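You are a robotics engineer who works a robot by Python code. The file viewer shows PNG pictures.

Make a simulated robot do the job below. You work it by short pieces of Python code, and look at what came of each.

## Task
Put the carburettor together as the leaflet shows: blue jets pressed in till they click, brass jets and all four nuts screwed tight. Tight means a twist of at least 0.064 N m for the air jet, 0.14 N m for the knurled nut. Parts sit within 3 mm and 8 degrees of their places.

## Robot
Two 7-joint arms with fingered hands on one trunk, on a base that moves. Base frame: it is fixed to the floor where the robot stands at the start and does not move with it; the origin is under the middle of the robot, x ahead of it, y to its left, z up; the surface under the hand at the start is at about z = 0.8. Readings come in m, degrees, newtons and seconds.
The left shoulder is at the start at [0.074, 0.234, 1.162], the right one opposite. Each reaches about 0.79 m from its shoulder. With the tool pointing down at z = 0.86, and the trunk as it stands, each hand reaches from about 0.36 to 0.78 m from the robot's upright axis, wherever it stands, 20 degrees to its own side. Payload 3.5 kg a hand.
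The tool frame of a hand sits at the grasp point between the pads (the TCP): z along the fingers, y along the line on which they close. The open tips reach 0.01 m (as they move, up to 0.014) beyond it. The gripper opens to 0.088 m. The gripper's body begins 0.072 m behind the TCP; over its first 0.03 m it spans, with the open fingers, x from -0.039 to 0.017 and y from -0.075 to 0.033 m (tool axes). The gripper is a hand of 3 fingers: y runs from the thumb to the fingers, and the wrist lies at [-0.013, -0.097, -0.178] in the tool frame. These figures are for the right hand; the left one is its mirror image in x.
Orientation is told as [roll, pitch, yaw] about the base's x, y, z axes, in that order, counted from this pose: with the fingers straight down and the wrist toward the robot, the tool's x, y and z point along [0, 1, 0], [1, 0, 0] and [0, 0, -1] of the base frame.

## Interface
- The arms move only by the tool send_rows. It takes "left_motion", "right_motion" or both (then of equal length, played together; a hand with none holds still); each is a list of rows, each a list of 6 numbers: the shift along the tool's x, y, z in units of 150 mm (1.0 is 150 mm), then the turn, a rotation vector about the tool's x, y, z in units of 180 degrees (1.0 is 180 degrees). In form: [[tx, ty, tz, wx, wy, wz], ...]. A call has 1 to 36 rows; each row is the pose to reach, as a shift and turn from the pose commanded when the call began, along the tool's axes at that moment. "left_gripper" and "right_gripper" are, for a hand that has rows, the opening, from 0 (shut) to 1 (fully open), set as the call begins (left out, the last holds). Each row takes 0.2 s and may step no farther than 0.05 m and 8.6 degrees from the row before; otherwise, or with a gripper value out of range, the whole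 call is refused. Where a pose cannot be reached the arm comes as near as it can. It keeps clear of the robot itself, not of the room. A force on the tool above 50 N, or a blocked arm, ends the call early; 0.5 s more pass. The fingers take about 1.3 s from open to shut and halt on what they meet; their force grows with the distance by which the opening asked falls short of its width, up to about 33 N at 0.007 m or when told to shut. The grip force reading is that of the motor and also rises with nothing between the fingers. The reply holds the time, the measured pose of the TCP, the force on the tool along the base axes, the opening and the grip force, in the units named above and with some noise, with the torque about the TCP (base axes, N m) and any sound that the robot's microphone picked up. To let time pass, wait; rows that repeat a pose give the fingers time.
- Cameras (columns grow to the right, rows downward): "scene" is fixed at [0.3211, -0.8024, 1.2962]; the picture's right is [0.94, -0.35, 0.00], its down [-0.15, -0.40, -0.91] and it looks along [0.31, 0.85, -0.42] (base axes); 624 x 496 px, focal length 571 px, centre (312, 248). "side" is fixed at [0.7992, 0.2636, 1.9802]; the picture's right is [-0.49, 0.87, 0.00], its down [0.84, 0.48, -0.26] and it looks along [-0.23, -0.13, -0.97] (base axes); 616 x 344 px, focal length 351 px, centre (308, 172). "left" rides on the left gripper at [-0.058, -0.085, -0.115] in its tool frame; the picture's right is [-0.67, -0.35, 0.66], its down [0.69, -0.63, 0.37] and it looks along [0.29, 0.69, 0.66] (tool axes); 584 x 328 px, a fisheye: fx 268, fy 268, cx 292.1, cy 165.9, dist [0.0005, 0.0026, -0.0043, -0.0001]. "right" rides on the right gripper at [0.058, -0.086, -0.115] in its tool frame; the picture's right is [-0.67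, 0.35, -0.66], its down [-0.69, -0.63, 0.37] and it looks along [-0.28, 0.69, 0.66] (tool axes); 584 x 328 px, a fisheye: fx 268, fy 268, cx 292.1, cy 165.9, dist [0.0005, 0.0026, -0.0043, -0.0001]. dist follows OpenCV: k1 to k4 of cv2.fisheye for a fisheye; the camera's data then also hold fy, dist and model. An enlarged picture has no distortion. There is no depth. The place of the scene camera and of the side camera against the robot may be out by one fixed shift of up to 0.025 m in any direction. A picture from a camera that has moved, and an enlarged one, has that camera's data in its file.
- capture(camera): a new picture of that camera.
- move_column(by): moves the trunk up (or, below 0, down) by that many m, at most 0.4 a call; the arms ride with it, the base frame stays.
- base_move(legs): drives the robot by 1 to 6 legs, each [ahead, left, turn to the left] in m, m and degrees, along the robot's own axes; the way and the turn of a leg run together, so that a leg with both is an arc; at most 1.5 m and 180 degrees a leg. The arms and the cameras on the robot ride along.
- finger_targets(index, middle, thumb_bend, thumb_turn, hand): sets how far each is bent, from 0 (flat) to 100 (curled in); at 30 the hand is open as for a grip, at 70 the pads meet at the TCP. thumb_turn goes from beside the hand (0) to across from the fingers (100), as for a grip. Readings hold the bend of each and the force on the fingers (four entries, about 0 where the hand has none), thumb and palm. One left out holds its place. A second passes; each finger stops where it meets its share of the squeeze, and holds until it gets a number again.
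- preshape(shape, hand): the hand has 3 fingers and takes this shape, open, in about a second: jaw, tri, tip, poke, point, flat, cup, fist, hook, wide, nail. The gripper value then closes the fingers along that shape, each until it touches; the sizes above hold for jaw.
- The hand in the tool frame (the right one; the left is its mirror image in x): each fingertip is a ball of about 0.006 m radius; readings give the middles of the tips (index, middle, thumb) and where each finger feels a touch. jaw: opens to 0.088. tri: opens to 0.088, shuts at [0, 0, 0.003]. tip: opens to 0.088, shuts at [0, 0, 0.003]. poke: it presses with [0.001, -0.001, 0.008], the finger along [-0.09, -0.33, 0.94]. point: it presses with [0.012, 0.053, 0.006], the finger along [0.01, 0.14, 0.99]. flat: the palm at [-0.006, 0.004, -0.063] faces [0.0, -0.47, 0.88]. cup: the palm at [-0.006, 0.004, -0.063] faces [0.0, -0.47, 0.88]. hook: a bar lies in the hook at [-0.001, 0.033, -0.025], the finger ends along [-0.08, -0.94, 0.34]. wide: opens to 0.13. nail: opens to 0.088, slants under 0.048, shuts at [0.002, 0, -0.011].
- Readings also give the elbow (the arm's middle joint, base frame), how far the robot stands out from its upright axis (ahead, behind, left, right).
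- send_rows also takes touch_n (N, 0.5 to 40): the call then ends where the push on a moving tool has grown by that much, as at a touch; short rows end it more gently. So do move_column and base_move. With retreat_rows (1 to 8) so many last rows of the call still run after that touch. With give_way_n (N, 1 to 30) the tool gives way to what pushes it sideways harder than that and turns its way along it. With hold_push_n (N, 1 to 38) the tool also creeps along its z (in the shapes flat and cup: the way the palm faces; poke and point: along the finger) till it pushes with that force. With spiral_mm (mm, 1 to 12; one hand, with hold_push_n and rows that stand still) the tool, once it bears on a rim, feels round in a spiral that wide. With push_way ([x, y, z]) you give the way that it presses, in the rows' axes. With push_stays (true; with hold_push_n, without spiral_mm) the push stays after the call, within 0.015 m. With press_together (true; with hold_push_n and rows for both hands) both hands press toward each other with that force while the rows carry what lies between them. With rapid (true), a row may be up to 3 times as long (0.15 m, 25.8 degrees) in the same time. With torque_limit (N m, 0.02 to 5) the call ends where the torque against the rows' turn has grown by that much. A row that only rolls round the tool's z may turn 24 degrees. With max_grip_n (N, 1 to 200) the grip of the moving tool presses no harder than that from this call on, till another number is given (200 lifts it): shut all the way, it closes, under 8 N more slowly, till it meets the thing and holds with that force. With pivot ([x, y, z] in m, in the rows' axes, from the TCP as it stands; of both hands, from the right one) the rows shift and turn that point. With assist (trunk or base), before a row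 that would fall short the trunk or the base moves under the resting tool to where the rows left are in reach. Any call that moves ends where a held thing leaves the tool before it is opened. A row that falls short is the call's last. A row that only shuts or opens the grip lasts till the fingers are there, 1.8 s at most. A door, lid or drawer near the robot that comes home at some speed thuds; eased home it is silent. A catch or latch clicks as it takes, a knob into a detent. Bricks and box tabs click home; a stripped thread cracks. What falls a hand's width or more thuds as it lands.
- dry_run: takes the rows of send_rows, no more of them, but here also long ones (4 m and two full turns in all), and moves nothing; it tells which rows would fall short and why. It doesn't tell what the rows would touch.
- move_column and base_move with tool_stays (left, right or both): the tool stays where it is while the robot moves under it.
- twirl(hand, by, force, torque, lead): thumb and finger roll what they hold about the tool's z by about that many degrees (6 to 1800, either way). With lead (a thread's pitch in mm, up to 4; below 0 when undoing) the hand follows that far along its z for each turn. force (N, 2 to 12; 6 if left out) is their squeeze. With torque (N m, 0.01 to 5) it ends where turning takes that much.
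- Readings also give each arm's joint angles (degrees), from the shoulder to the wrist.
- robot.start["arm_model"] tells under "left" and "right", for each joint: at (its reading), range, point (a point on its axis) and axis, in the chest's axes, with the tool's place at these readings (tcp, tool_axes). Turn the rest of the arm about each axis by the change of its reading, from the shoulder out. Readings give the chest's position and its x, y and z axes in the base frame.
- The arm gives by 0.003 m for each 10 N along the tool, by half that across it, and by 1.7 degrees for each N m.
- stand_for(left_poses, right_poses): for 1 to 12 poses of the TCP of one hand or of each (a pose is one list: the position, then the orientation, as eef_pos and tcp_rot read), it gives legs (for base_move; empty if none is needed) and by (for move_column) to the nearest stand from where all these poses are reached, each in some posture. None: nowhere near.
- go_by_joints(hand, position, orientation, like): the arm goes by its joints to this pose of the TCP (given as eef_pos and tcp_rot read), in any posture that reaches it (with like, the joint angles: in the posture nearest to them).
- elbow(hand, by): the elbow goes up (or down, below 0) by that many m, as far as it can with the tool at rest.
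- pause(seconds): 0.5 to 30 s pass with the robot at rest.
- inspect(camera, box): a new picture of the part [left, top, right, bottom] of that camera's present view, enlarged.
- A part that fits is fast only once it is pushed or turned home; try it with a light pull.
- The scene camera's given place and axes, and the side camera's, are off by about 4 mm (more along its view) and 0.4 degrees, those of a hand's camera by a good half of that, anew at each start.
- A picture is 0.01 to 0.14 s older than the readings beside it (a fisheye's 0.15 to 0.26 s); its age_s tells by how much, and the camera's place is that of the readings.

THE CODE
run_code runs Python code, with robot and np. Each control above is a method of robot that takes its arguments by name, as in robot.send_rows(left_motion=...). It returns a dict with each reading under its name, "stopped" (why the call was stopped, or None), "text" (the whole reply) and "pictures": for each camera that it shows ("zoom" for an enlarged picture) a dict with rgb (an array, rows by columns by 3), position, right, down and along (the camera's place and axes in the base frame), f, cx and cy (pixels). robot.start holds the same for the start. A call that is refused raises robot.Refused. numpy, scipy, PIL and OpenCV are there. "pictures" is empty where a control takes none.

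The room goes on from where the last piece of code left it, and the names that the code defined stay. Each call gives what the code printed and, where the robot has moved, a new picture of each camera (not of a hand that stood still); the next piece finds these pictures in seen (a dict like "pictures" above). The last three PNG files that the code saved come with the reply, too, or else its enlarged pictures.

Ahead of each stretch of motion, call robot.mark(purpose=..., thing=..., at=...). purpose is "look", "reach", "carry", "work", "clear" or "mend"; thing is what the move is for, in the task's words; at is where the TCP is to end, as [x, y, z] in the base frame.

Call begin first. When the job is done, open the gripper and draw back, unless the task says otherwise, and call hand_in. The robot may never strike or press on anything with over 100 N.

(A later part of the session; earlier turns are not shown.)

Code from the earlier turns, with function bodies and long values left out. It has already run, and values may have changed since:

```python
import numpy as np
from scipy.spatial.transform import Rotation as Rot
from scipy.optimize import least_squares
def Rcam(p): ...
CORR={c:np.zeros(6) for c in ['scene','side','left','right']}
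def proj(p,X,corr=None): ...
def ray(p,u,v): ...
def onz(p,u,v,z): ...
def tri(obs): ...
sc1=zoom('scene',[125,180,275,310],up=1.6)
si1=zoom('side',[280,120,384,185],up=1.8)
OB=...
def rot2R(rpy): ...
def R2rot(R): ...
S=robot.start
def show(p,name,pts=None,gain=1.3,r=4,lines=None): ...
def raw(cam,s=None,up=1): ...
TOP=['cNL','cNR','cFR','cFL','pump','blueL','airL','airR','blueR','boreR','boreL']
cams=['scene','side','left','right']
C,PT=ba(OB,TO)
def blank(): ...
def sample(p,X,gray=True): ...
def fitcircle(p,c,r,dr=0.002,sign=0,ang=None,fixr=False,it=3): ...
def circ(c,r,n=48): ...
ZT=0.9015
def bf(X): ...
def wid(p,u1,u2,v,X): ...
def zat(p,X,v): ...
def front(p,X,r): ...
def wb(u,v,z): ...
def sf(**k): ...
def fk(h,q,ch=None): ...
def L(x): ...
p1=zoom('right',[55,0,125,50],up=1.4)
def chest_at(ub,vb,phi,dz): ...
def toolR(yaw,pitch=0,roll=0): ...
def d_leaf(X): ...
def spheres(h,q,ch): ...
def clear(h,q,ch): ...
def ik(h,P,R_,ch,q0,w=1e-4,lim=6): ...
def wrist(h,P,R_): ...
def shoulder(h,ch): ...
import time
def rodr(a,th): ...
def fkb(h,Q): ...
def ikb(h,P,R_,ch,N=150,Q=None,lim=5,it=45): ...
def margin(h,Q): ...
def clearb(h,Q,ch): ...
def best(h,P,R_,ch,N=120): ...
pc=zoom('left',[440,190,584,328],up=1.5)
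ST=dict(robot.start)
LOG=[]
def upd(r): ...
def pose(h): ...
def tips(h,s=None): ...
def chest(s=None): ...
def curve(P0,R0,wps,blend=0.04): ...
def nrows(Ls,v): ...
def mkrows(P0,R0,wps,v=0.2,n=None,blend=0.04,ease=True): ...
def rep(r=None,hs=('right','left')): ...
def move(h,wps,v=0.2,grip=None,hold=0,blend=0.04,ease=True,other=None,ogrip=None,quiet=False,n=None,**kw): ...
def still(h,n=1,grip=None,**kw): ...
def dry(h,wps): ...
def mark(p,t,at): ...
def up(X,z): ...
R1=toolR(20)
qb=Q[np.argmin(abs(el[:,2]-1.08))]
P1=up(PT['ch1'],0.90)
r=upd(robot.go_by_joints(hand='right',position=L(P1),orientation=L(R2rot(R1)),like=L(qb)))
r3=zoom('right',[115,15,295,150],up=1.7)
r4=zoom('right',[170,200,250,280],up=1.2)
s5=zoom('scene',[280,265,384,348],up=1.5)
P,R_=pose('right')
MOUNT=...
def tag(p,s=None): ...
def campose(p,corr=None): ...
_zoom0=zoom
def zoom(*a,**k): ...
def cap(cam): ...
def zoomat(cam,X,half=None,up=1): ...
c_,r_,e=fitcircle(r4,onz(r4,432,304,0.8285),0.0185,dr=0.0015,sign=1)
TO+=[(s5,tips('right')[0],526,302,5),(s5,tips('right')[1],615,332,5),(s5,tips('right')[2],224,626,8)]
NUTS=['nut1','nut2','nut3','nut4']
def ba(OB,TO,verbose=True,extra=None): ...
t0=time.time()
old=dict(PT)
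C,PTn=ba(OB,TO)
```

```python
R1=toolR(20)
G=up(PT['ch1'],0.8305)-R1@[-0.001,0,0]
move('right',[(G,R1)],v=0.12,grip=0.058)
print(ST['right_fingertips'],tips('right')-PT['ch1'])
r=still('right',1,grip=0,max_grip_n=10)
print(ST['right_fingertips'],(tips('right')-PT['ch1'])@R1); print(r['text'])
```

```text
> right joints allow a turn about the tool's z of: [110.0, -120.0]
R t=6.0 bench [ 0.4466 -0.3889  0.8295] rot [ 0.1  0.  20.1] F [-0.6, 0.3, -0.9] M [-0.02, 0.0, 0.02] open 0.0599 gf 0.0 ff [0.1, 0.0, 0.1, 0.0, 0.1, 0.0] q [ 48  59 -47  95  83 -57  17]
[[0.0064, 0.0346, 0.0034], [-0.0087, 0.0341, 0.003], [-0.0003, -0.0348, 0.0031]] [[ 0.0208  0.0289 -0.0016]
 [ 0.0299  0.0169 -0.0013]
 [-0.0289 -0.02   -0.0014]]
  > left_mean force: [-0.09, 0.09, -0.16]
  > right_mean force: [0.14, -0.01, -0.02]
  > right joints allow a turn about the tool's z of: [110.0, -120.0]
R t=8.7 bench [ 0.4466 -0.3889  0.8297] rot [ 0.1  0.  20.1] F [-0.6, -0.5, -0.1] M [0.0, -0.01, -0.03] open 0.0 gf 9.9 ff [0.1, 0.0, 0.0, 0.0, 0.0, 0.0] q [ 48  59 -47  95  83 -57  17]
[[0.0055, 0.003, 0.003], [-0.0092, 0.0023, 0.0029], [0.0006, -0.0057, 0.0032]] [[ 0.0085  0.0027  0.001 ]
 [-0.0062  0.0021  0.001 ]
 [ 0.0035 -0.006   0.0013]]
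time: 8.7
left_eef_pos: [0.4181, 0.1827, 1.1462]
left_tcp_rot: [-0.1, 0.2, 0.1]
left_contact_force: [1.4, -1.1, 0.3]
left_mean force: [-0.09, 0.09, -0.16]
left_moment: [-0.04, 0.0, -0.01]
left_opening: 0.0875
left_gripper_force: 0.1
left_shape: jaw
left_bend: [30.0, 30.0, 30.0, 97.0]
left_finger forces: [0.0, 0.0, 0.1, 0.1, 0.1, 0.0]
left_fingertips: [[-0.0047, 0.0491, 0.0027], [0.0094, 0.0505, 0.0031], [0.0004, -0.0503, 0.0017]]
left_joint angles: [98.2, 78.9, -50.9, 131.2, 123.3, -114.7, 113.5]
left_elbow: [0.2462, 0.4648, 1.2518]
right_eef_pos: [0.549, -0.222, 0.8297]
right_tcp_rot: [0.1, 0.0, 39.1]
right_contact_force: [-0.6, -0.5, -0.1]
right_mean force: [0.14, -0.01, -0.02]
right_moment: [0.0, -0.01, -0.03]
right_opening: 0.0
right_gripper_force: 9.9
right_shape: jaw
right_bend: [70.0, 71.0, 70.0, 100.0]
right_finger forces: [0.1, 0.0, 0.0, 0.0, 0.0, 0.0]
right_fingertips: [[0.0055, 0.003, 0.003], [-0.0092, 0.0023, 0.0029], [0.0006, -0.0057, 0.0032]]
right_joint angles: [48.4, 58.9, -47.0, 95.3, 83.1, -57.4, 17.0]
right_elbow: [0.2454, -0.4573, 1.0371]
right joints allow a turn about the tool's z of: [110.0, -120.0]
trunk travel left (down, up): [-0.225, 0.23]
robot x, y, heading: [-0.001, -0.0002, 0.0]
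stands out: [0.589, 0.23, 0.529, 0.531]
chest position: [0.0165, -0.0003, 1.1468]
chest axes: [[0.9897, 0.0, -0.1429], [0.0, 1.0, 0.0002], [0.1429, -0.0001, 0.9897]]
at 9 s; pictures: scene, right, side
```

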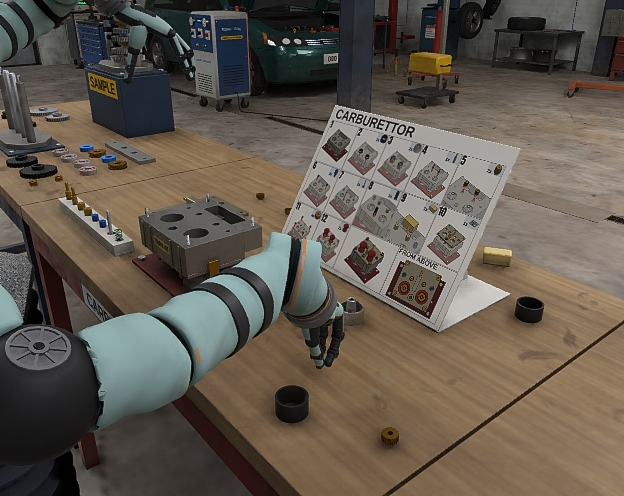

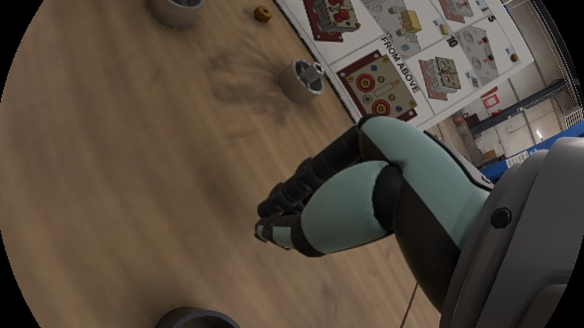

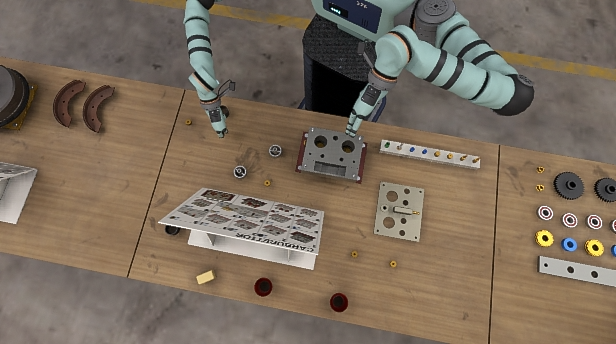

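```python
sc=cap('scene'); g=onz(sc,291.5,395,0.8278); print(g,bf(g))
pz=zoomat('scene',g,up=1.3); c_,r_,e=fitcircle(pz,g,0.0184,dr=0.002,sign=1); print(c_,r_,e)
c2,r2,e=fitcircle(pz,c_,0.0184,dr=0.0008,sign=1,fixr=True); print(c2,r2,e)
show(pz,'a.png',[c2],lines=[circ(c2,0.0184),circ(c2,0.0207),circ(up(c2,0.8035),0.0207)],gain=1.8)
pr_=zoom('right',[130,228,270,328],up=1.2); show(pr_,'b.png',[c2],lines=[circ(c2,0.0184),circ(c2,0.0207)],gain=1.8)
PT['ch1b']=c2
print(fk('right',ST['right_joint angles'],chest())[0],fk('right',LOG[0]['right_joint angles'],chest())[0])
```

```text
[ 0.4901 -0.2734  0.8278] [ 0.3742 -0.4182  0.8278]
[ 0.4899 -0.2736  0.8278] 0.019605016212799822 0.00017001220226053188
[ 0.4899 -0.2739  0.8278] 0.0184 0.00029148972849963803
[ 0.5485 -0.2224  0.8312] [ 0.5503 -0.2243  0.9012]
at 9 s; pictures: a.png, b.png
```

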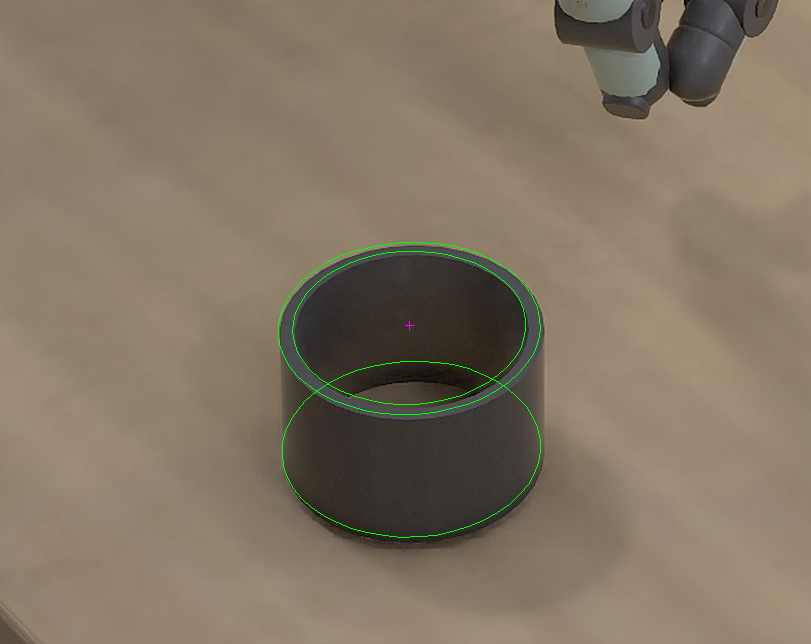

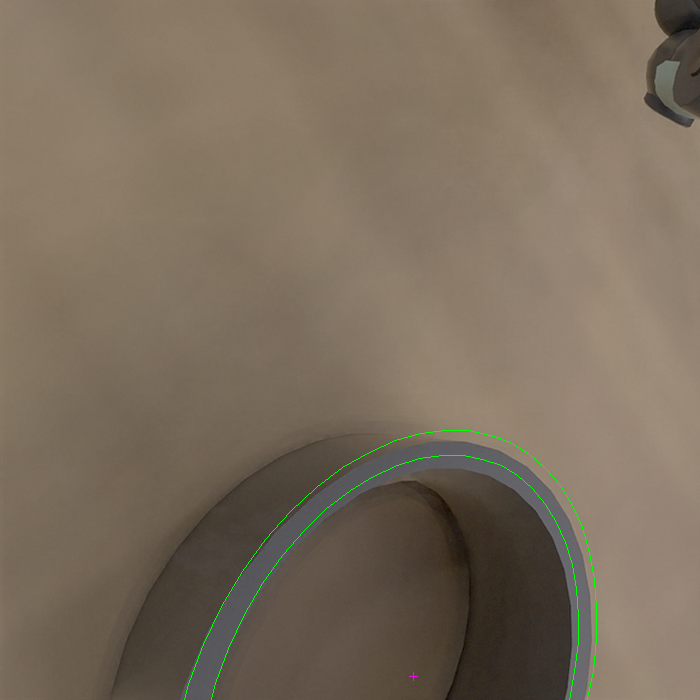

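```python
X=np.array([0.4895,-0.275,0.8278]); R1=toolR(20)
mark('mend','black choke ring that slid out of the fingers',up(X,0.824))
P,_=pose('right'); G=up(X,0.846)-R1@[-0.001,0,0]
move('right',[(up(P,0.856),R1,0.02),(up(G,0.858),R1,0.012),(G,R1)],v=0.12,grip=0.058)
print('err',(pose('right')[0]-G)*1000)
pz=zoomat('right',X,half=55,up=1.2); c_,r_,e=fitcircle(pz,X,0.0184,dr=0.002,sign=1); print(c_,r_,e)
show(pz,'a.png',np.r_[[c_],tips('right')],lines=[circ(c_,r_),circ(c_,0.0207)],gain=1.8)
pq=zoomat('scene',X,up=1.3); show(pq,'b.png',np.r_[[c_],tips('right')],lines=[circ(c_,r_),circ(c_,0.0207)],gain=1.8)
print((tips('right')-c_)@R1)
```

```text
> right joints allow a turn about the tool's z of: [100.0, -250.0]
R t=10.6 bench [ 0.374  -0.4225  0.845 ] rot [ 0.1 -0.1 20.1] F [0.7, 0.0, 1.2] M [0.0, -0.01, -0.04] open 0.0564 gf 0.0 ff [0.0, 0.1, 0.0, 0.0, 0.0, 0.0] q [ 38  74 -42 108  87 -52  15]
err [ 2.4297 -3.2768 -1.    ]
[ 0.4884 -0.277   0.8278] 0.018663517461147285 0.00022867954224222754
[[ 0.0039  0.0372 -0.0142]
 [-0.0115  0.0369 -0.0142]
 [-0.002  -0.0337 -0.015 ]]
at 11 s; pictures: scene, right, side, a.png, b.png
```

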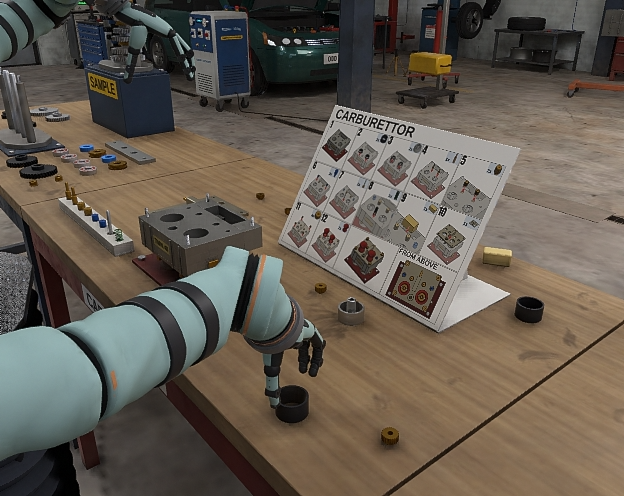

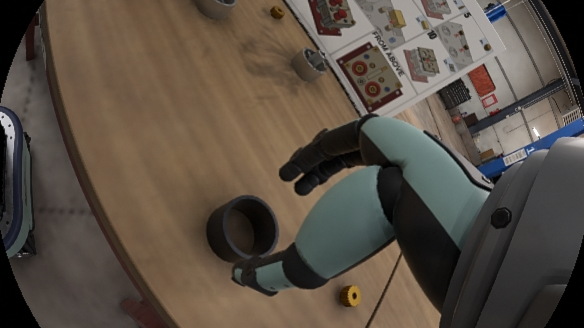

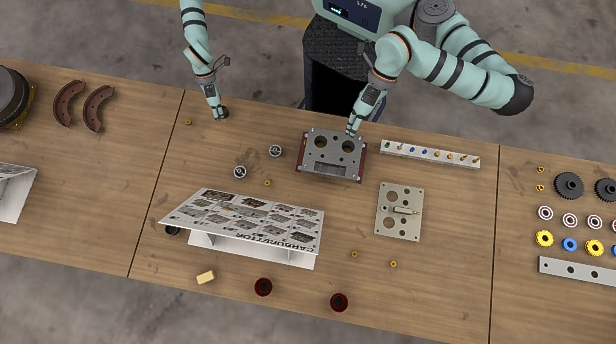

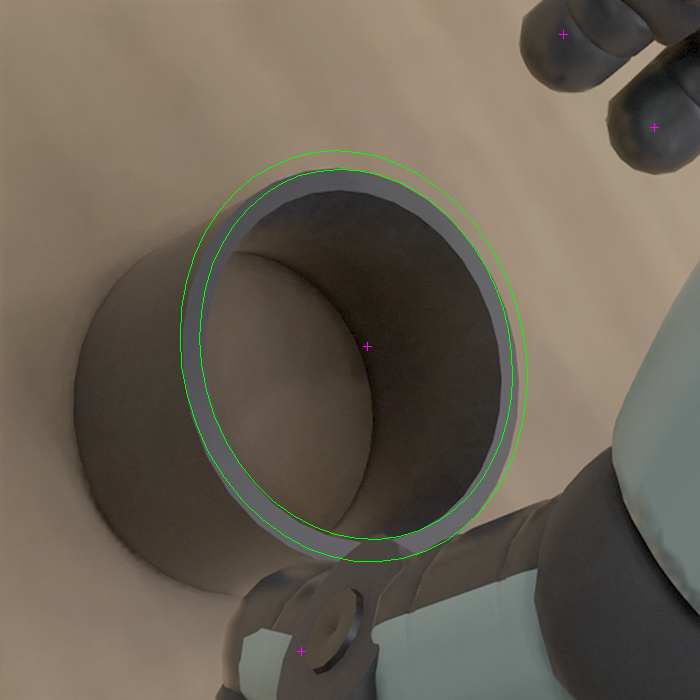

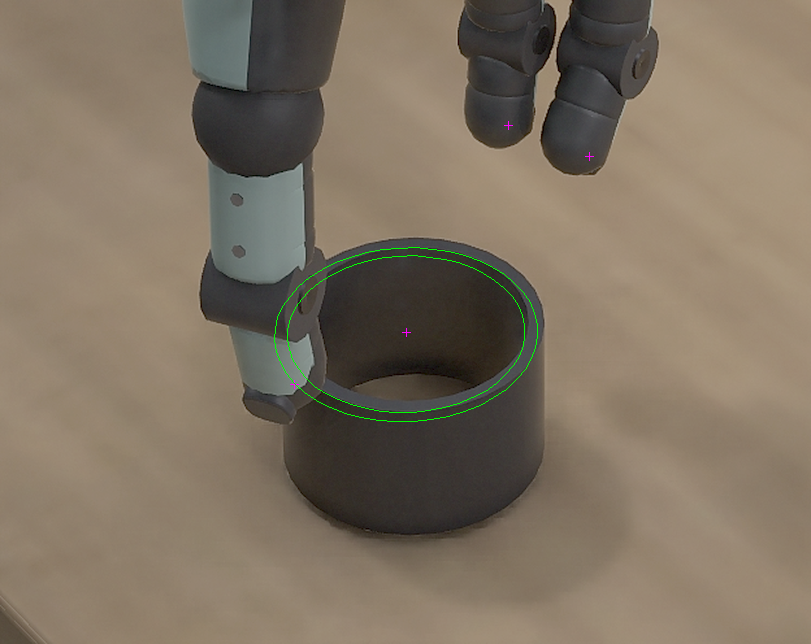

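```python
p=cap('right'); P,R_=pose('right')
print((np.array(p['position'])-P)@R_, p['age_s'], (np.array(seen['right']['position'])-P)@R_)
print(P, fk('right',ST['right_joint angles'],chest())[0], G)
for l in LOG: print(l['time'],l['right_eef_pos'],fk('right',l['right_joint angles'],chest(l))[0]-l['right_eef_pos'],l['right_tcp_rot'],l['right_elbow'],l['right_joint angles'])
print(LOG[-1]['text'][-900:])
blank()
```

```text
[ 0.0597 -0.0868 -0.1151] 0.237 [ 0.0597 -0.0868 -0.1151]
[ 0.4913 -0.2775  0.845 ] [ 0.488  -0.2774  0.85  ] [ 0.4889 -0.2742  0.846 ]
4.5 [0.5517, -0.2246, 0.9007] [-0.0014  0.0003  0.0005] [0.1, 0.0, 39.1] [0.2516, -0.4669, 1.0758] [54.3, 64.0, -45.2, 99.8, 91.2, -64.6, 21.6]
6.0 [0.549, -0.222, 0.8295] [-0.0006 -0.0004  0.0017] [0.1, 0.0, 39.1] [0.2454, -0.4573, 1.0371] [48.4, 58.9, -47.0, 95.3, 83.1, -57.4, 17.0]
8.7 [0.549, -0.222, 0.8297] [-0.0005 -0.0004  0.0015] [0.1, 0.0, 39.1] [0.2454, -0.4573, 1.0371] [48.4, 58.9, -47.0, 95.3, 83.1, -57.4, 17.0]
10.6 [0.4913, -0.2775, 0.845] [-0.0033  0.0001  0.005 ] [0.1, -0.1, 39.1] [0.1867, -0.5085, 1.0746] [38.3, 73.7, -42.3, 108.4, 86.9, -52.0, 14.8]
 78.9, -50.9, 131.1, 123.3, -114.7, 113.4]
left_elbow: [0.2491, 0.4658, 1.2521]
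right_eef_pos: [0.4913, -0.2775, 0.845]
right_tcp_rot: [0.1, -0.1, 39.1]
right_contact_force: [0.7, 0.0, 1.2]
right_moment: [0.0, -0.01, -0.04]
right_opening: 0.0564
right_gripper_force: 0.0
right_shape: jaw
right_bend: [44.0, 44.0, 45.0, 99.0]
right_finger forces: [0.0, 0.1, 0.0, 0.0, 0.0, 0.0]
right_fingertips: [[0.006, 0.0353, 0.0031], [-0.0094, 0.035, 0.003], [0.0002, -0.0356, 0.0021]]
right_joint angles: [38.3, 73.7, -42.3, 108.4, 86.9, -52.0, 14.8]
right_elbow: [0.1867, -0.5085, 1.0746]
right joints allow a turn about the tool's z of: [100.0, -250.0]
trunk travel left (down, up): [-0.225, 0.23]
robot x, y, heading: [-0.001, -0.0002, 0.0]
stands out: [0.547, 0.23, 0.529, 0.578]
chest position: [0.0156, -0.0003, 1.1493]
chest axes: [[0.9898, 0.0001, -0.1427], [0.0, 1.0, 0.0005], [0.1427, -0.0005, 0.9898]]
at 11 s; pictures: z.png
```

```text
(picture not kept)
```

```python
R1=toolR(20)
C0=np.array([0.552,-0.2247,0.90])
G1=up(np.array([0.5511,-0.2241,0]),0.8305)-R1@[-0.001,0,0]
C1=C0+R1@rot2R(LOG[0]['right_tcp_rot']).T@(G1-LOG[0]['right_eef_pos'])
C2=C1+R1@rot2R(LOG[2]['right_tcp_rot']).T@(G-LOG[2]['right_eef_pos'])
for Cc,l,p in ((C0,LOG[0],r3),(C1,LOG[2],pr_),(C2,LOG[3],pz)):
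    print(Cc,'reading',((l['right_eef_pos']-Cc)*1000).round(1),'camera',((p['position']-R1@MOUNT['right'][0]-Cc)*1000).round(1))
EST={'right':(C2,R1),'left':((np.array(S['left_eef_pos'])+S['pictures']['left']['position']-rot2R(S['left_tcp_rot'])@MOUNT['left'][0])/2,rot2R([0,0,0]))}
print(EST['left'][0],S['left_eef_pos'])
for p in (r3,r4): p['tcp']=(C0,R1)
pr_['tcp']=(C1,R1); pz['tcp']=(C2,R1)
# find the rim in each view with an annulus template
def ringfit(p,c,ri,ro,span=0.004,ang=None,signs=(1,0)):
    A=np.radians(np.arange(0,360,6) if ang is None else np.array(ang)); D=np.c_[np.cos(A),np.sin(A),0*A]; e=0.00025
    def sc(C):
        o=0
        for r,sg in ((ri,signs[0]),(ro,signs[1])):
            if r is None: continue
            g=sample(p,C[:,None]+D*(r+e))-sample(p,C[:,None]+D*(r-e)); g=np.nan_to_num(g)
            o=o+np.tanh((abs(g) if sg==0 else g*sg)/12).mean(1)
        return o
    c=np.array(c,float)
    for sp,n in ((span,int(span/0.0002)*2+1),(0.0003,13)):
        g=np.linspace(-sp,sp,n); C=c+np.array([[a,b,0] for a in g for b in g]); s=sc(C); c=C[s.argmax()]
    return c,round(float(s.max()),2)
for p in (pz,pq): print(p['cam'],ringfit(p,X,0.0183,0.0207))
print(ringfit(r4,PT['ch1'],0.0183,0.0207))
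blank()
```

```text
[ 0.552  -0.2247  0.9   ] reading [-0.3  0.1  0.7] camera [-0.6 -0.3 -1. ]
[ 0.5508 -0.2235  0.8298] reading [-1.8  1.5 -0.1] camera [-1.6  0.9 -0.6]
[ 0.4906 -0.2756  0.8461] reading [ 0.7 -1.9 -1.1] camera [-1.1 -1.5 -1. ]
[0.4182 0.1827 1.1462] [0.4179, 0.1829, 1.146]
right (array([ 0.4869, -0.2765,  0.8278]), 0.89)
scene (array([ 0.4901, -0.2751,  0.8278]), 1.32)
(array([ 0.5511, -0.2244,  0.8278]), 1.74)
at 11 s; pictures: z.png
```

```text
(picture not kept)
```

```python
def rd(h): return np.array(ST[h+'_eef_pos']),rot2R(ST[h+'_tcp_rot'])
def pose(h): return EST[h][0].copy(),EST[h][1].copy()
def tips(h): P,R_=pose(h); return P+np.array(ST[h+'_fingertips'])@R_.T
def tag(p,s=None):
    c=p['cam']
    if c in MOUNT: p['tcp']=pose(c); p['view']=(c,round(ST['time'],2))
    p['R0']=Rcam(p); return p
def rep(r=None,hs=('right','left')):
    if r is not None and r.get('stopped'): print('STOPPED:',r['stopped'])
    if r is not None:
        for ln in r['text'].split('\n'):
            k=ln.split(':')[0]
            if k.startswith(('left_','right_')) and k.split('_',1)[1] in('eef_pos','tcp_rot','contact_force','moment','opening','gripper_force','shape','bend','finger forces','fingertips','joint angles','elbow'): continue
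            if k in('time','trunk travel left (down, up)','robot x, y, heading','stands out','chest position','chest axes') or 'joints allow a turn' in k: continue
            if k.endswith('mean force') and k.split('_')[0] not in hs: continue
            print('  >',ln)
    for h in hs:
        P,R_=pose(h); Pr,Rr=rd(h)
        print(f"{h[0].upper()} t={ST['time']:.1f} est",bf(P),'rd-est',(bf(Pr-P)*1000).round(1),np.degrees(Rot.from_matrix(Rr@R_.T).as_rotvec()).round(1),'F',ST[h+'_contact_force'],'M',ST[h+'_moment'],'open',ST[h+'_opening'],'gf',ST[h+'_gripper_force'],'ff',ST[h+'_finger forces'],'q',np.round(ST[h+'_joint angles']).astype(int),'elz',round(ST[h+'_elbow'][2],2))
def resync(h,zonly=False):
    Pr,Rr=rd(h); P,R_=pose(h)
    EST[h]=(up(P,Pr[2]),R_) if zonly else (Pr,Rr)
def move(h,wps,v=0.2,grip=None,hold=0,blend=0.04,ease=True,other=None,ogrip=None,quiet=False,n=None,**kw):
    P0,R0=pose(h); o='left' if h=='right' else 'right'
    if other:
        n=max(len(mkrows(P0,R0,wps,v,blend=blend)),len(mkrows(*pose(o),other,v,blend=blend)))
    rows=mkrows(P0,R0,wps,v,n=n,blend=blend,ease=ease); rows+=[rows[-1]]*hold
    a={h+'_motion':rows}
    if other:
        ro=mkrows(*pose(o),other,v,n=n,blend=blend); a[o+'_motion']=ro+[ro[-1]]*hold
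        if ogrip is not None: a[o+'_gripper']=float(min(1,ogrip/0.088))
    if grip is not None: a[h+'_gripper']=float(min(1,grip/0.088))
    r=upd(robot.send_rows(**a,**kw))
    EST[h]=(np.array(wps[-1][0],float),wps[-1][1])
    if other: EST[o]=(np.array(other[-1][0],float),other[-1][1])
    vert=np.linalg.norm((wps[-1][0]-P0)[:2])<0.0025 and np.allclose(wps[-1][1],R0,atol=0.01)
    if r.get('stopped') or 'hold_push_n' in kw:
        resync(h,zonly=vert)
        if other: resync(o)
    elif np.linalg.norm(rd(h)[0]-EST[h][0])>0.007: print('!! far from aim'); resync(h)
    if not quiet or r.get('stopped'): rep(r,(h,o) if other else (h,))
    return r
X=np.array([0.4901,-0.2750,0.8278]); EST['right']=(C2+[0,-0.0008,0],R1)
G=up(X,0.8243)-R1@[-0.001,0,0]
move('right',[(G,R1)],v=0.06,hold=2)
pz=zoomat('right',X,half=62,up=1.2); c_,s_=ringfit(pz,X,0.0183,0.0207); print(c_,s_)
show(pz,'a.png',np.r_[[c_],tips('right')],lines=[circ(c_,.0183),circ(c_,0.0207)],gain=1.8)
pq=zoomat('scene',X,up=1.3); show(pq,'b.png',np.r_[[X],tips('right')],lines=[circ(X,.0183),circ(X,0.0207)],gain=1.8)
print((tips('right')-c_)@R1)
```

```text
> right_mean force: [0.06, 0.01, -0.47]
R t=11.6 est [ 0.3733 -0.4188  0.8243] rd-est [-0.1  0.7 -0.5] [ 0.1 -0.   0.1] F [0.6, -0.7, 0.7] M [-0.05, 0.0, 0.01] open 0.0564 gf 0.1 ff [0.0, 0.1, 0.1, 0.0, 0.0, 0.1] q [ 37  71 -43 107  84 -50  14] elz 1.06
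[ 0.4906 -0.2765  0.8278] 1.07
[[ 0.0085  0.0359  0.0066]
 [-0.0069  0.0356  0.0065]
 [ 0.0027 -0.035   0.0056]]
at 12 s; pictures: scene, right, side, a.png, b.png
```

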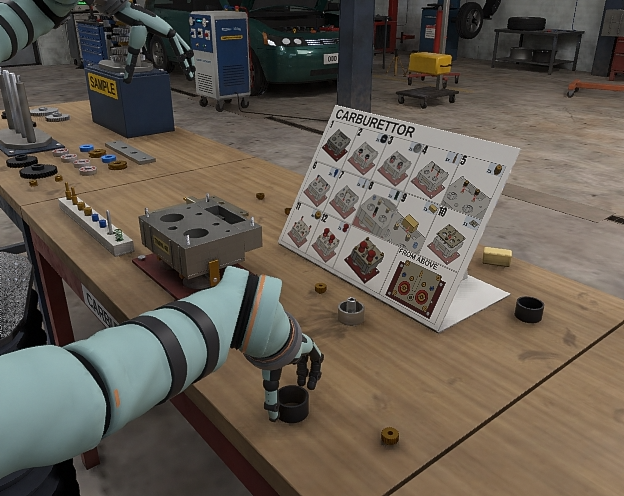

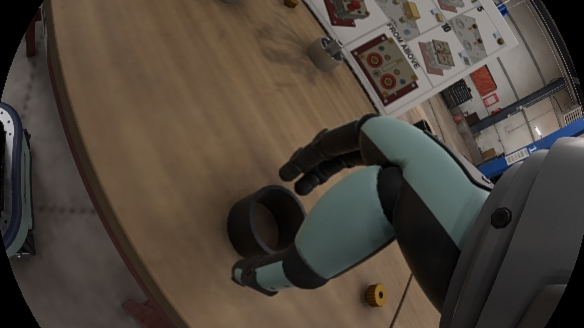

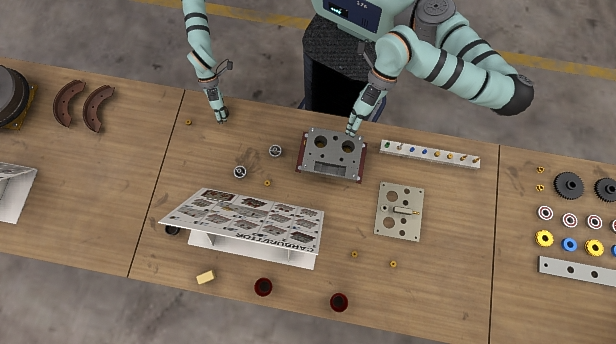

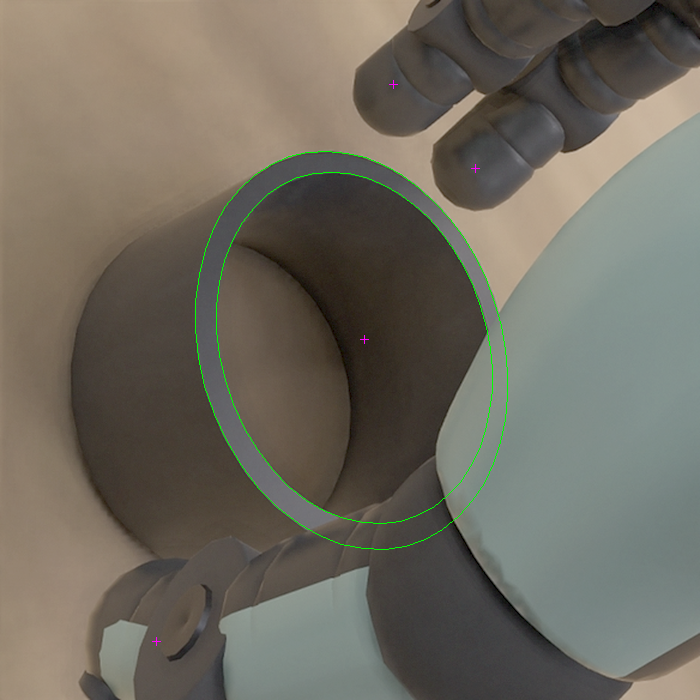

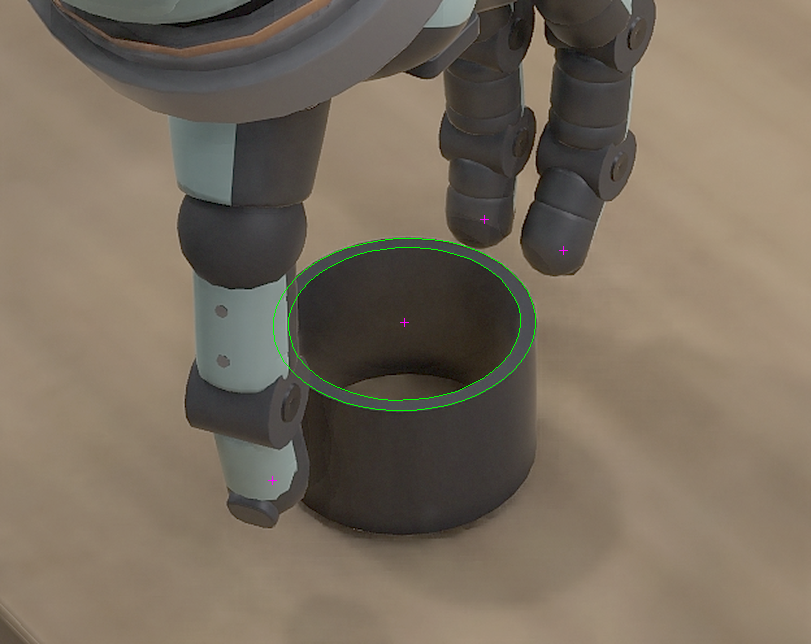

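```python
r=still('right',1,grip=0,max_grip_n=7)
print(ST['right_fingertips'],[ (k,v) for k,v in r.items() if 'touch' in k])
pz=zoomat('right',X,half=62,up=1.2); c_,s_=ringfit(pz,X,0.0183,0.0207); print(c_,s_,(c_-pose('right')[0])@R1)
show(pz,'a.png',np.r_[[c_],tips('right')],lines=[circ(c_,.0183),circ(c_,0.0207)],gain=1.8)
```

```text
> right_mean force: [-0.06, -0.06, -0.05]
  > right_touch: [[0.0042, 0.0197, 0.0027], [-0.0083, 0.0186, 0.0026], [-0.0009, -0.0209, 0.0024]]
R t=13.3 est [ 0.3733 -0.4188  0.8243] rd-est [ 0.   0.6 -0.4] [ 0.1 -0.   0.1] F [-0.5, -0.6, -0.4] M [0.01, -0.02, -0.01] open 0.0362 gf 5.7 ff [2.3, 1.6, 0.0, 0.0, 3.9, 0.0] q [ 37  71 -43 107  84 -50  14] elz 1.06
[[0.0047, 0.0228, 0.0032], [-0.0096, 0.0247, 0.0033], [-0.0001, -0.0254, 0.0022]] [('right_touch', [[0.0042, 0.0197, 0.0027], [-0.0083, 0.0186, 0.0026], [-0.0009, -0.0209, 0.0024]])]
[ 0.4913 -0.2766  0.8278] 0.88 [-0.003  -0.     -0.0035]
at 13 s; pictures: scene, right, side, a.png
```

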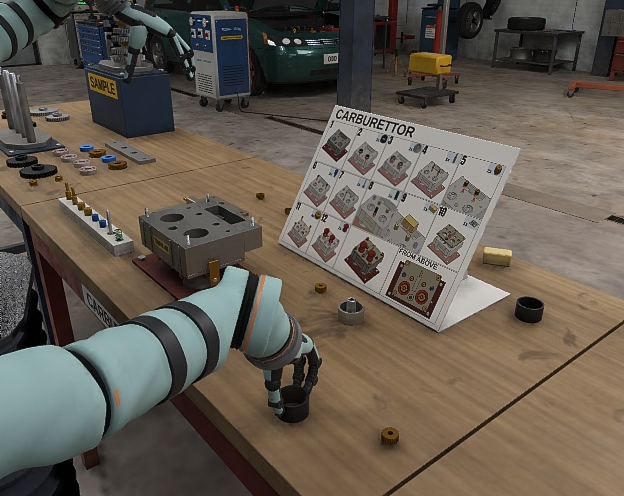

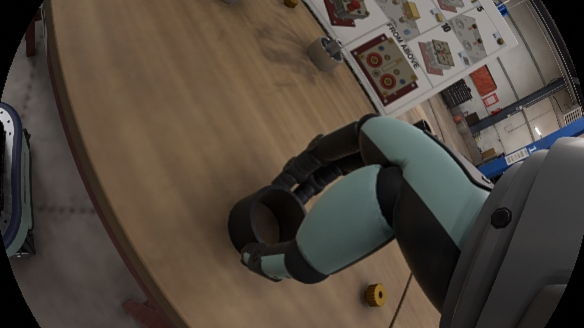

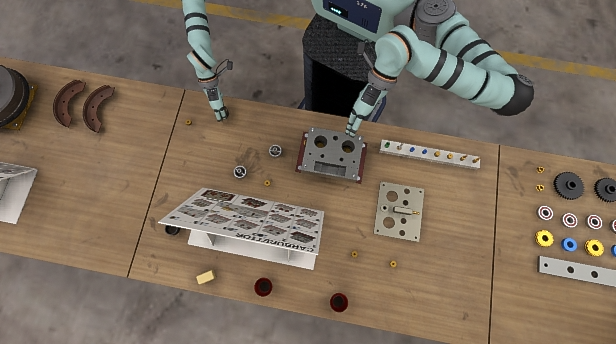

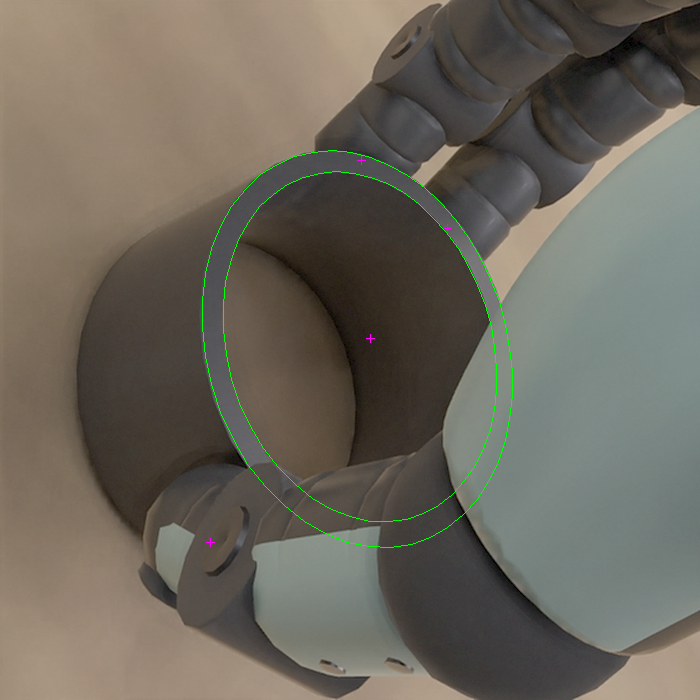

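```python
OFF=np.array([-0.0025,0,0.0208])   # bottom centre of the held part in the tool frame
R2=toolR(15); G=up(PT['boreR'],ZT+0.005)-R2@OFF
P,R_=pose('right')
wps=[(up(P,0.93),R_,0.06),(up(G,0.975),R2,0.035),(G,R2)]
r=robot.dry_run(right_motion=mkrows(P,R_,wps,0.2)); print(r['text'][:200])
mark('carry','black choke ring into the right bore',G+[0,0,-0.017])
move('right',wps,v=0.2,hold=2)
B=up(PT['boreR'],ZT); Pb=pose('right')[0]+R2@OFF
def view(cam,X,name,lines,pts=None,half=None,up_=1.2,gain=1.6):
    p=zoomat(cam,X,half=half,up=up_); show(p,name,pts,lines=lines,gain=gain); return p
ln=[circ(B,0.0215),circ(Pb,0.0207),circ(Pb+[0,0,0.0243],0.0207)]
h1=view('right',Pb,'a.png',ln+[circ(PT[k],.0066) for k in('airL','airR')]+[circ(PT['pump'],.0086)],half=85,up_=1.6)
h2=view('scene',Pb,'b.png',ln,up_=1.3)
h3=view('left',Pb,'c.png',ln,half=35)
```

```text
every row is in reach
right fingertips at the last pose, as now bent (base frame): [[0.457, 0.115, 0.923], [0.466, 0.104, 0.923], [0.42, 0.084, 0.924]]
  > right_mean force: [-0.2, -0.17, -0.38]
  > right_touch: [[0.0045, 0.0185, 0.0023], [-0.0093, 0.019, 0.0027], [-0.0013, -0.0209, 0.0024]]
R t=18.0 est [ 0.448  -0.0517  0.9273] rd-est [ 0.6  1.5 -0.7] [-0.2 -0.3  0.1] F [0.2, 0.5, 0.4] M [0.01, -0.02, 0.01] open 0.0354 gf 7.3 ff [3.8, 2.2, 0.0, 0.0, 5.8, 0.0] q [ 79  23 -66 106  72 -96  91] elz 1.07
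at 18 s; pictures: scene, right, side, a.png, b.png, c.png
```

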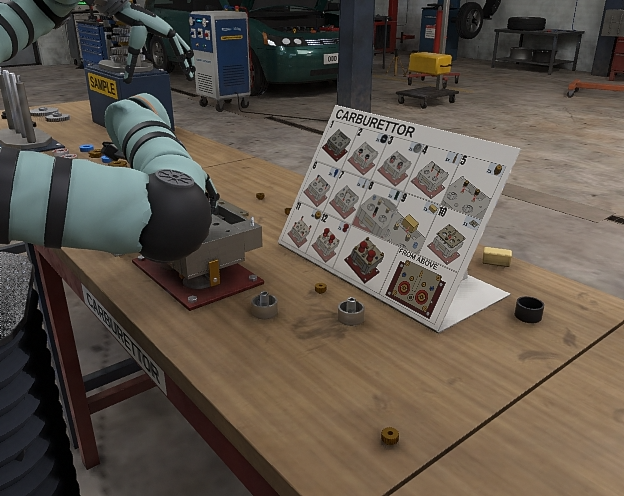

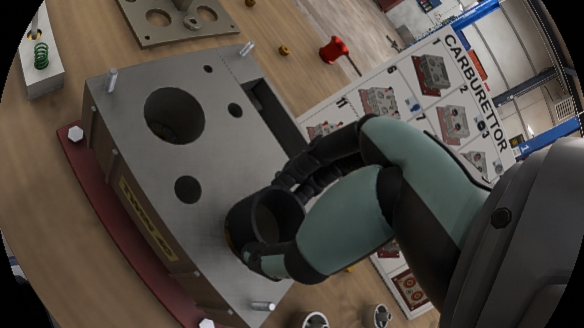

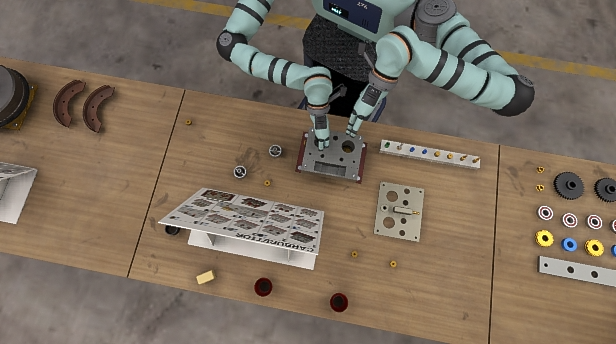

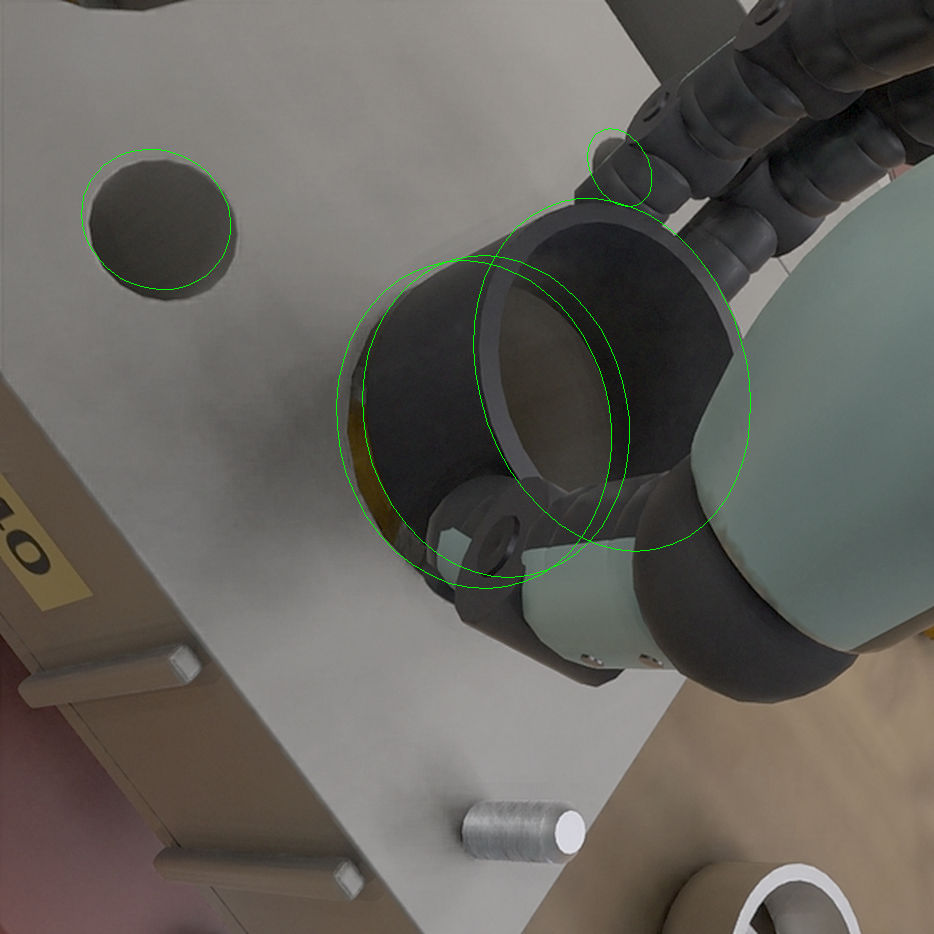

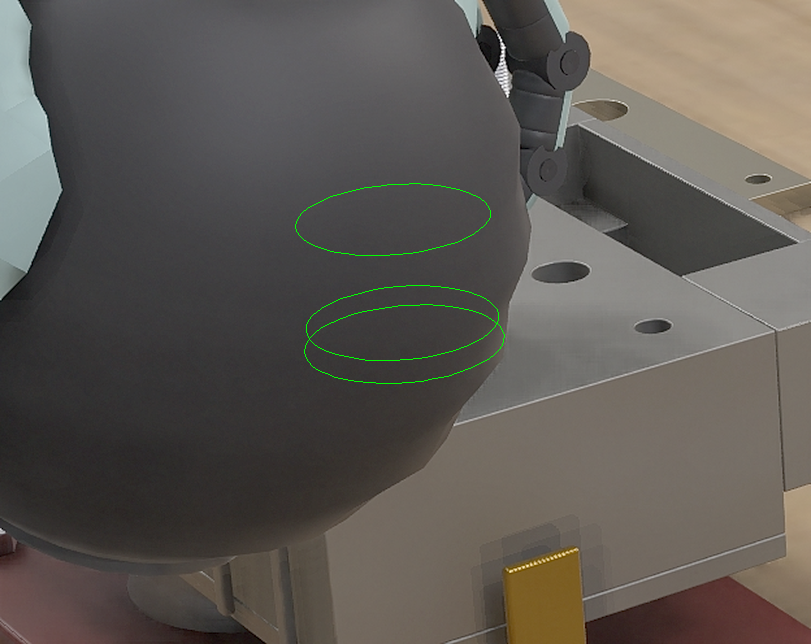

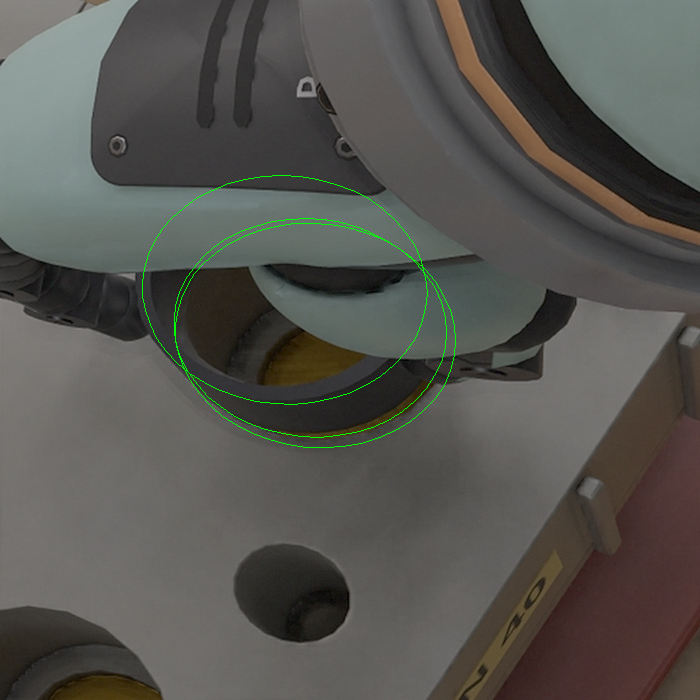

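```python
HR={'boreR':.02145,'boreL':.02145,'pump':.0086,'airR':.00662,'airL':.00662,'blueR':.00415,'blueL':.00415}
def inview(cam,X,base,m=14):
    u,v=proj(base,X); H,W=base['rgb'].shape[:2]; R,t=campose(base)
    return (X-t)@R[:,2]>0.02 and m<u<W-m and m<v<H-m and (cam not in MOUNT or np.hypot(u-292,v-166)<285)
def holeobs(cam,names,span=0.0035,thr=0.6,verbose=True,HRs=None,sign=1):
    base=cap(cam); out={}
    for n in names:
        r0=(HRs or HR)[n]; X=PT[n]
        if not inview(cam,X,base): continue
        uv=proj(base,circ(X,r0+span+0.002)); half=max(np.ptp(uv[:,0]),np.ptp(uv[:,1]))/2
        p=zoomat(cam,X,half=max(half,22) if cam in MOUNT else None)
        c,s=ringfit(p,X,r0,None,span=span,signs=(sign,0))
        c2,r2,e=fitcircle(p,c,r0,dr=0.0008,sign=sign,fixr=True)
        if verbose: print('   ',n,'score',s,'d',(bf(c2-X)*1000)[:2].round(2),'res',round(e*1000,2))
        if s>thr: out[n]=(p,*proj(p,c2))
    return out
def locate(cam,obs,sp=0.002,sr=0.15,apply=True):
    view=next(iter(obs.values()))[0]['view']; C=dict(CORR)
    def f(x):
        C[view]=x; o=[(proj(p,PT[n],C)-[u,v])/p['f']*np.linalg.norm(PT[n]-campose(p)[1])/0.0001 for n,(p,u,v) in obs.items()]
        return np.r_[np.concatenate(o),x[:3]/np.radians(sr),x[3:]/sp]
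    s=least_squares(f,np.zeros(6),x_scale=0.001,loss='soft_l1',f_scale=2); x=s.x
    print('  locate',cam,'dpos(bench)',(bf(x[3:])*1000).round(2),'drot',np.degrees(x[:3]).round(2),'res mm',(np.abs(s.fun[:-6]).max()*0.1).round(2))
    if apply: CORR[view]=x
    return x
oR=holeobs('right',list(HR)); oL=holeobs('left',list(HR))
oR={k:v for k,v in oR.items() if k not in('boreR','airR','blueR')}; oL={k:v for k,v in oL.items() if k not in('boreR',)}
locate('right',oR); locate('left',oL)
blank()
```

```text
boreR score 0.4 d [ 0.21 -1.82] res 0.21
    boreL score 1.0 d [ 0.53 -1.19] res 0.07
    pump score 1.0 d [-0.09 -1.47] res 0.04
    airR score 0.35 d [-0.32 -1.53] res 0.19
    airL score 1.0 d [-0.22 -1.51] res 0.04
    blueR score 0.2 d [3.61 1.5 ] res 0.24
    blueL score 1.0 d [ 0.07 -1.26] res 0.03
    boreR score 0.28 d [ 1.14 -0.94] res 0.19
    boreL score 1.0 d [ 1.28 -0.79] res 0.07
    pump score 0.99 d [ 0.8  -0.92] res 0.04
    airR score 0.29 d [ 2.39 -1.54] res 0.18
    airL score 1.0 d [ 0.67 -0.94] res 0.04
    blueR score 0.25 d [2.67 2.21] res 0.18
    blueL score 1.0 d [ 0.83 -0.83] res 0.03
  locate right dpos(bench) [ 0.1   1.5  -0.14] drot [-0.16 -0.2  -0.02] res mm 0.36
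  locate left dpos(bench) [-1.25  1.12  0.14] drot [-0.09 -0.03 -0.02] res mm 0.54
at 18 s; pictures: z.png
```

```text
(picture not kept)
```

```python
for o in (oR,oL):
    for n,t in o.items(): OB[n].append(t)
for cam in ('side',):
    for n,t in holeobs(cam,['boreL','pump','airL','blueL','blueR'],verbose=False,thr=0.9).items(): OB[n]=[x for x in OB[n] if x[0]['cam']!=cam]+[t]
def extra(X,zt):
    b={n:bf(X[n]) for n in TOP}; o=[]
    d=X['blueL']-X['blueR']; d/=np.linalg.norm(d); nrm=np.array([d[1],-d[0],0])
    mid=(X['blueL']+X['blueR'])/2
    for a_,b_ in (('boreL','boreR'),('airL','airR'),('cNL','cNR'),('cFL','cFR')):
        o+=[(X[a_]-X[b_])@nrm,((X[a_]+X[b_])/2-mid)@d]
    o+=[(X['pump']-mid)@d,(X['airL']-mid)@nrm]
    return np.array(o)/0.00005
import inspect as _i
def ba(OB,TO,verbose=True,extra=extra,sv=0.0009,nfev=20):
    names=list(OB); X0=np.array([PT[n] if n in PT else tri(OB[n])[0] for n in names])
    views=sorted({p['view'] for o in OB.values() for p,_,_ in o if 'view' in p}); keys=cams+views; nk=6*len(keys)
    grp={}
    for i,n in enumerate(names):
        for p,u,v in OB[n]:
            k=p.get('view',p['cam']); g=grp.setdefault(k,(dict(p,f=1.,cx=0.,cy=0.),[],[],[]))
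            g[1].append(i); g[2].append(((u-p['cx'])/p['f'],(v-p['cy'])/p['f'])); g[3].append(min(p['f'],1500 if 'view' in p else 4000))
    it=[i for i,n in enumerate(names) if n in TOP]; inu=[i for i,n in enumerate(names) if n in NUTS]
    def unpack(x): return {c:x[6*i:6*i+6] for i,c in enumerate(keys)}, x[nk:nk+3], x[nk+3], x[nk+4:].reshape(-1,3)
    def res(x,det=False):
        C,sh,zt,X=unpack(x); out=[];D=[]
        for k,(p,ii,uv,w) in grp.items():
            e=(proj(p,X[ii],C)-uv)*np.array(w)[:,None]; out.append(e.ravel())
            if det: D+=[(names[i],k,ee) for i,ee in zip(ii,e)]
        out.append((X[it,2]-zt)/0.0001); out.append((X[inu,2]-X[inu,2].mean())/0.0003)
        for p,P,u,v,s in TO:
            if 'view' in p: e=proj(p,p['tcp'][0]+p['tcp'][1]@P,{p['cam']:C[p['cam']]})-[u,v]
            else: e=proj(p,P,C)-[u,v]
            out.append(e/s); D.append(('tip',p['cam'],e/s*2))
        for c_,p in (('scene',sc1),('side',si1)):
            out+=[C[c_][:3]/np.radians(0.4),(p['R0']@C[c_][3:]-sh)/0.004]
        for c_ in ('left','right'): out+=[C[c_][:3]/np.radians(0.3),C[c_][3:]/0.003]
        for v_ in views: out+=[C[v_][:3]/np.radians(0.12),C[v_][3:]/sv]
        out.append(sh/0.012)
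        if extra: out.append(extra(dict(zip(names,X)),zt))
        return D if det else np.concatenate(out)
    x0=np.r_[np.concatenate([CORR.get(c,np.zeros(6)) for c in keys]),np.zeros(3),ZT,X0.ravel()]
    s=least_squares(res,x0,loss='soft_l1',f_scale=2,x_scale=0.001,max_nfev=nfev)
    C,sh,zt,X=unpack(s.x)
    if verbose:
        for c_ in keys: print(c_,np.degrees(C[c_][:3]).round(2),(C[c_][3:]*1000).round(2))
        print('shift',sh,'ztop',zt)
        for n,cm,e in res(s.x,True):
            if np.linalg.norm(e)>3: print('  ',n,cm,e.round(1))
    return C,dict(zip(names,X)),zt
# own-camera fingertip marks go over to the tool frame
TO=[(p,(P_-p['tcp'][0])@p['tcp'][1],u,v,s) if 'view' in p else (p,P_,u,v,s) for p,P_,u,v,s in TO]
C,PTn,ZT=ba(OB,TO); CORR.update(C); PT.update(PTn)
for n in TOP: print(n,bf(PT[n]))
Pt=pose('right')[0]+R2@[-0.003,0,-0.0035]
vc=CORR[h1['view']]; Pt=Pt+vc[3:]
top,s=ringfit(h1,Pt,0.0183,0.0207,span=0.002); print('ring top - bore',bf(top-PT['boreR'])*1000,s)
bot=top-[0,0,0.0243]; 
show(h1,'a.png',lines=[circ(PT['boreR'],.02145),circ(top,.0207),circ(top,.0183),circ(bot,.0207),circ(bot,.0183)],gain=2.2)
show(h3,'b.png',lines=[circ(PT['boreR'],.02145),circ(top,.0207),circ(top,.0183),circ(bot,.0207)],gain=2.2)
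```

```text
scene [ 0.06 -0.06 -0.18] [ 0.69  8.62 -3.34]
side [-0.3  -0.02 -0.05] [-11.06  -5.1    8.02]
left [ 0.11 -0.03 -0.13] [-0.86 -1.51 -3.78]
right [-0.04  0.07  0.24] [-1.96  5.74  1.  ]
('left', 0.0) [-0.06 -0.03  0.02] [ 0.1  -0.17  0.14]
('left', 18.0) [ 0.03  0.01 -0.02] [-0.68  0.13  0.27]
('right', 0.0) [0.04 0.05 0.04] [-0.54 -0.45  0.09]
('right', 4.5) [-0.04  0.02  0.03] [ 0.27 -0.45  0.  ]
('right', 18.0) [-0.02 -0.05 -0.02] [-0.02  0.83 -0.3 ]
shift [-0.0011 -0.0092 -0.0061] ztop 0.9015923611719004
   boreR ('right', 0.0) [3.5 0.8]
   tip scene [ 2.1 -2.6]
cNL [0.4052 0.0798 0.9016]
cNR [ 0.4049 -0.099   0.9016]
cFR [ 0.5533 -0.0993  0.9015]
cFL [0.5536 0.0797 0.9016]
pump [ 0.4282 -0.0096  0.9016]
blueL [0.4963 0.061  0.9016]
airL [0.4963 0.0211 0.9016]
airR [ 0.4962 -0.0406  0.9016]
blueR [ 0.4961 -0.0805  0.9016]
boreR [ 0.449  -0.0544  0.9016]
boreL [0.4492 0.0351 0.9016]
ring top - bore [ 0.0689  0.6106 28.9213] 0.96
at 18 s; pictures: a.png, b.png
```

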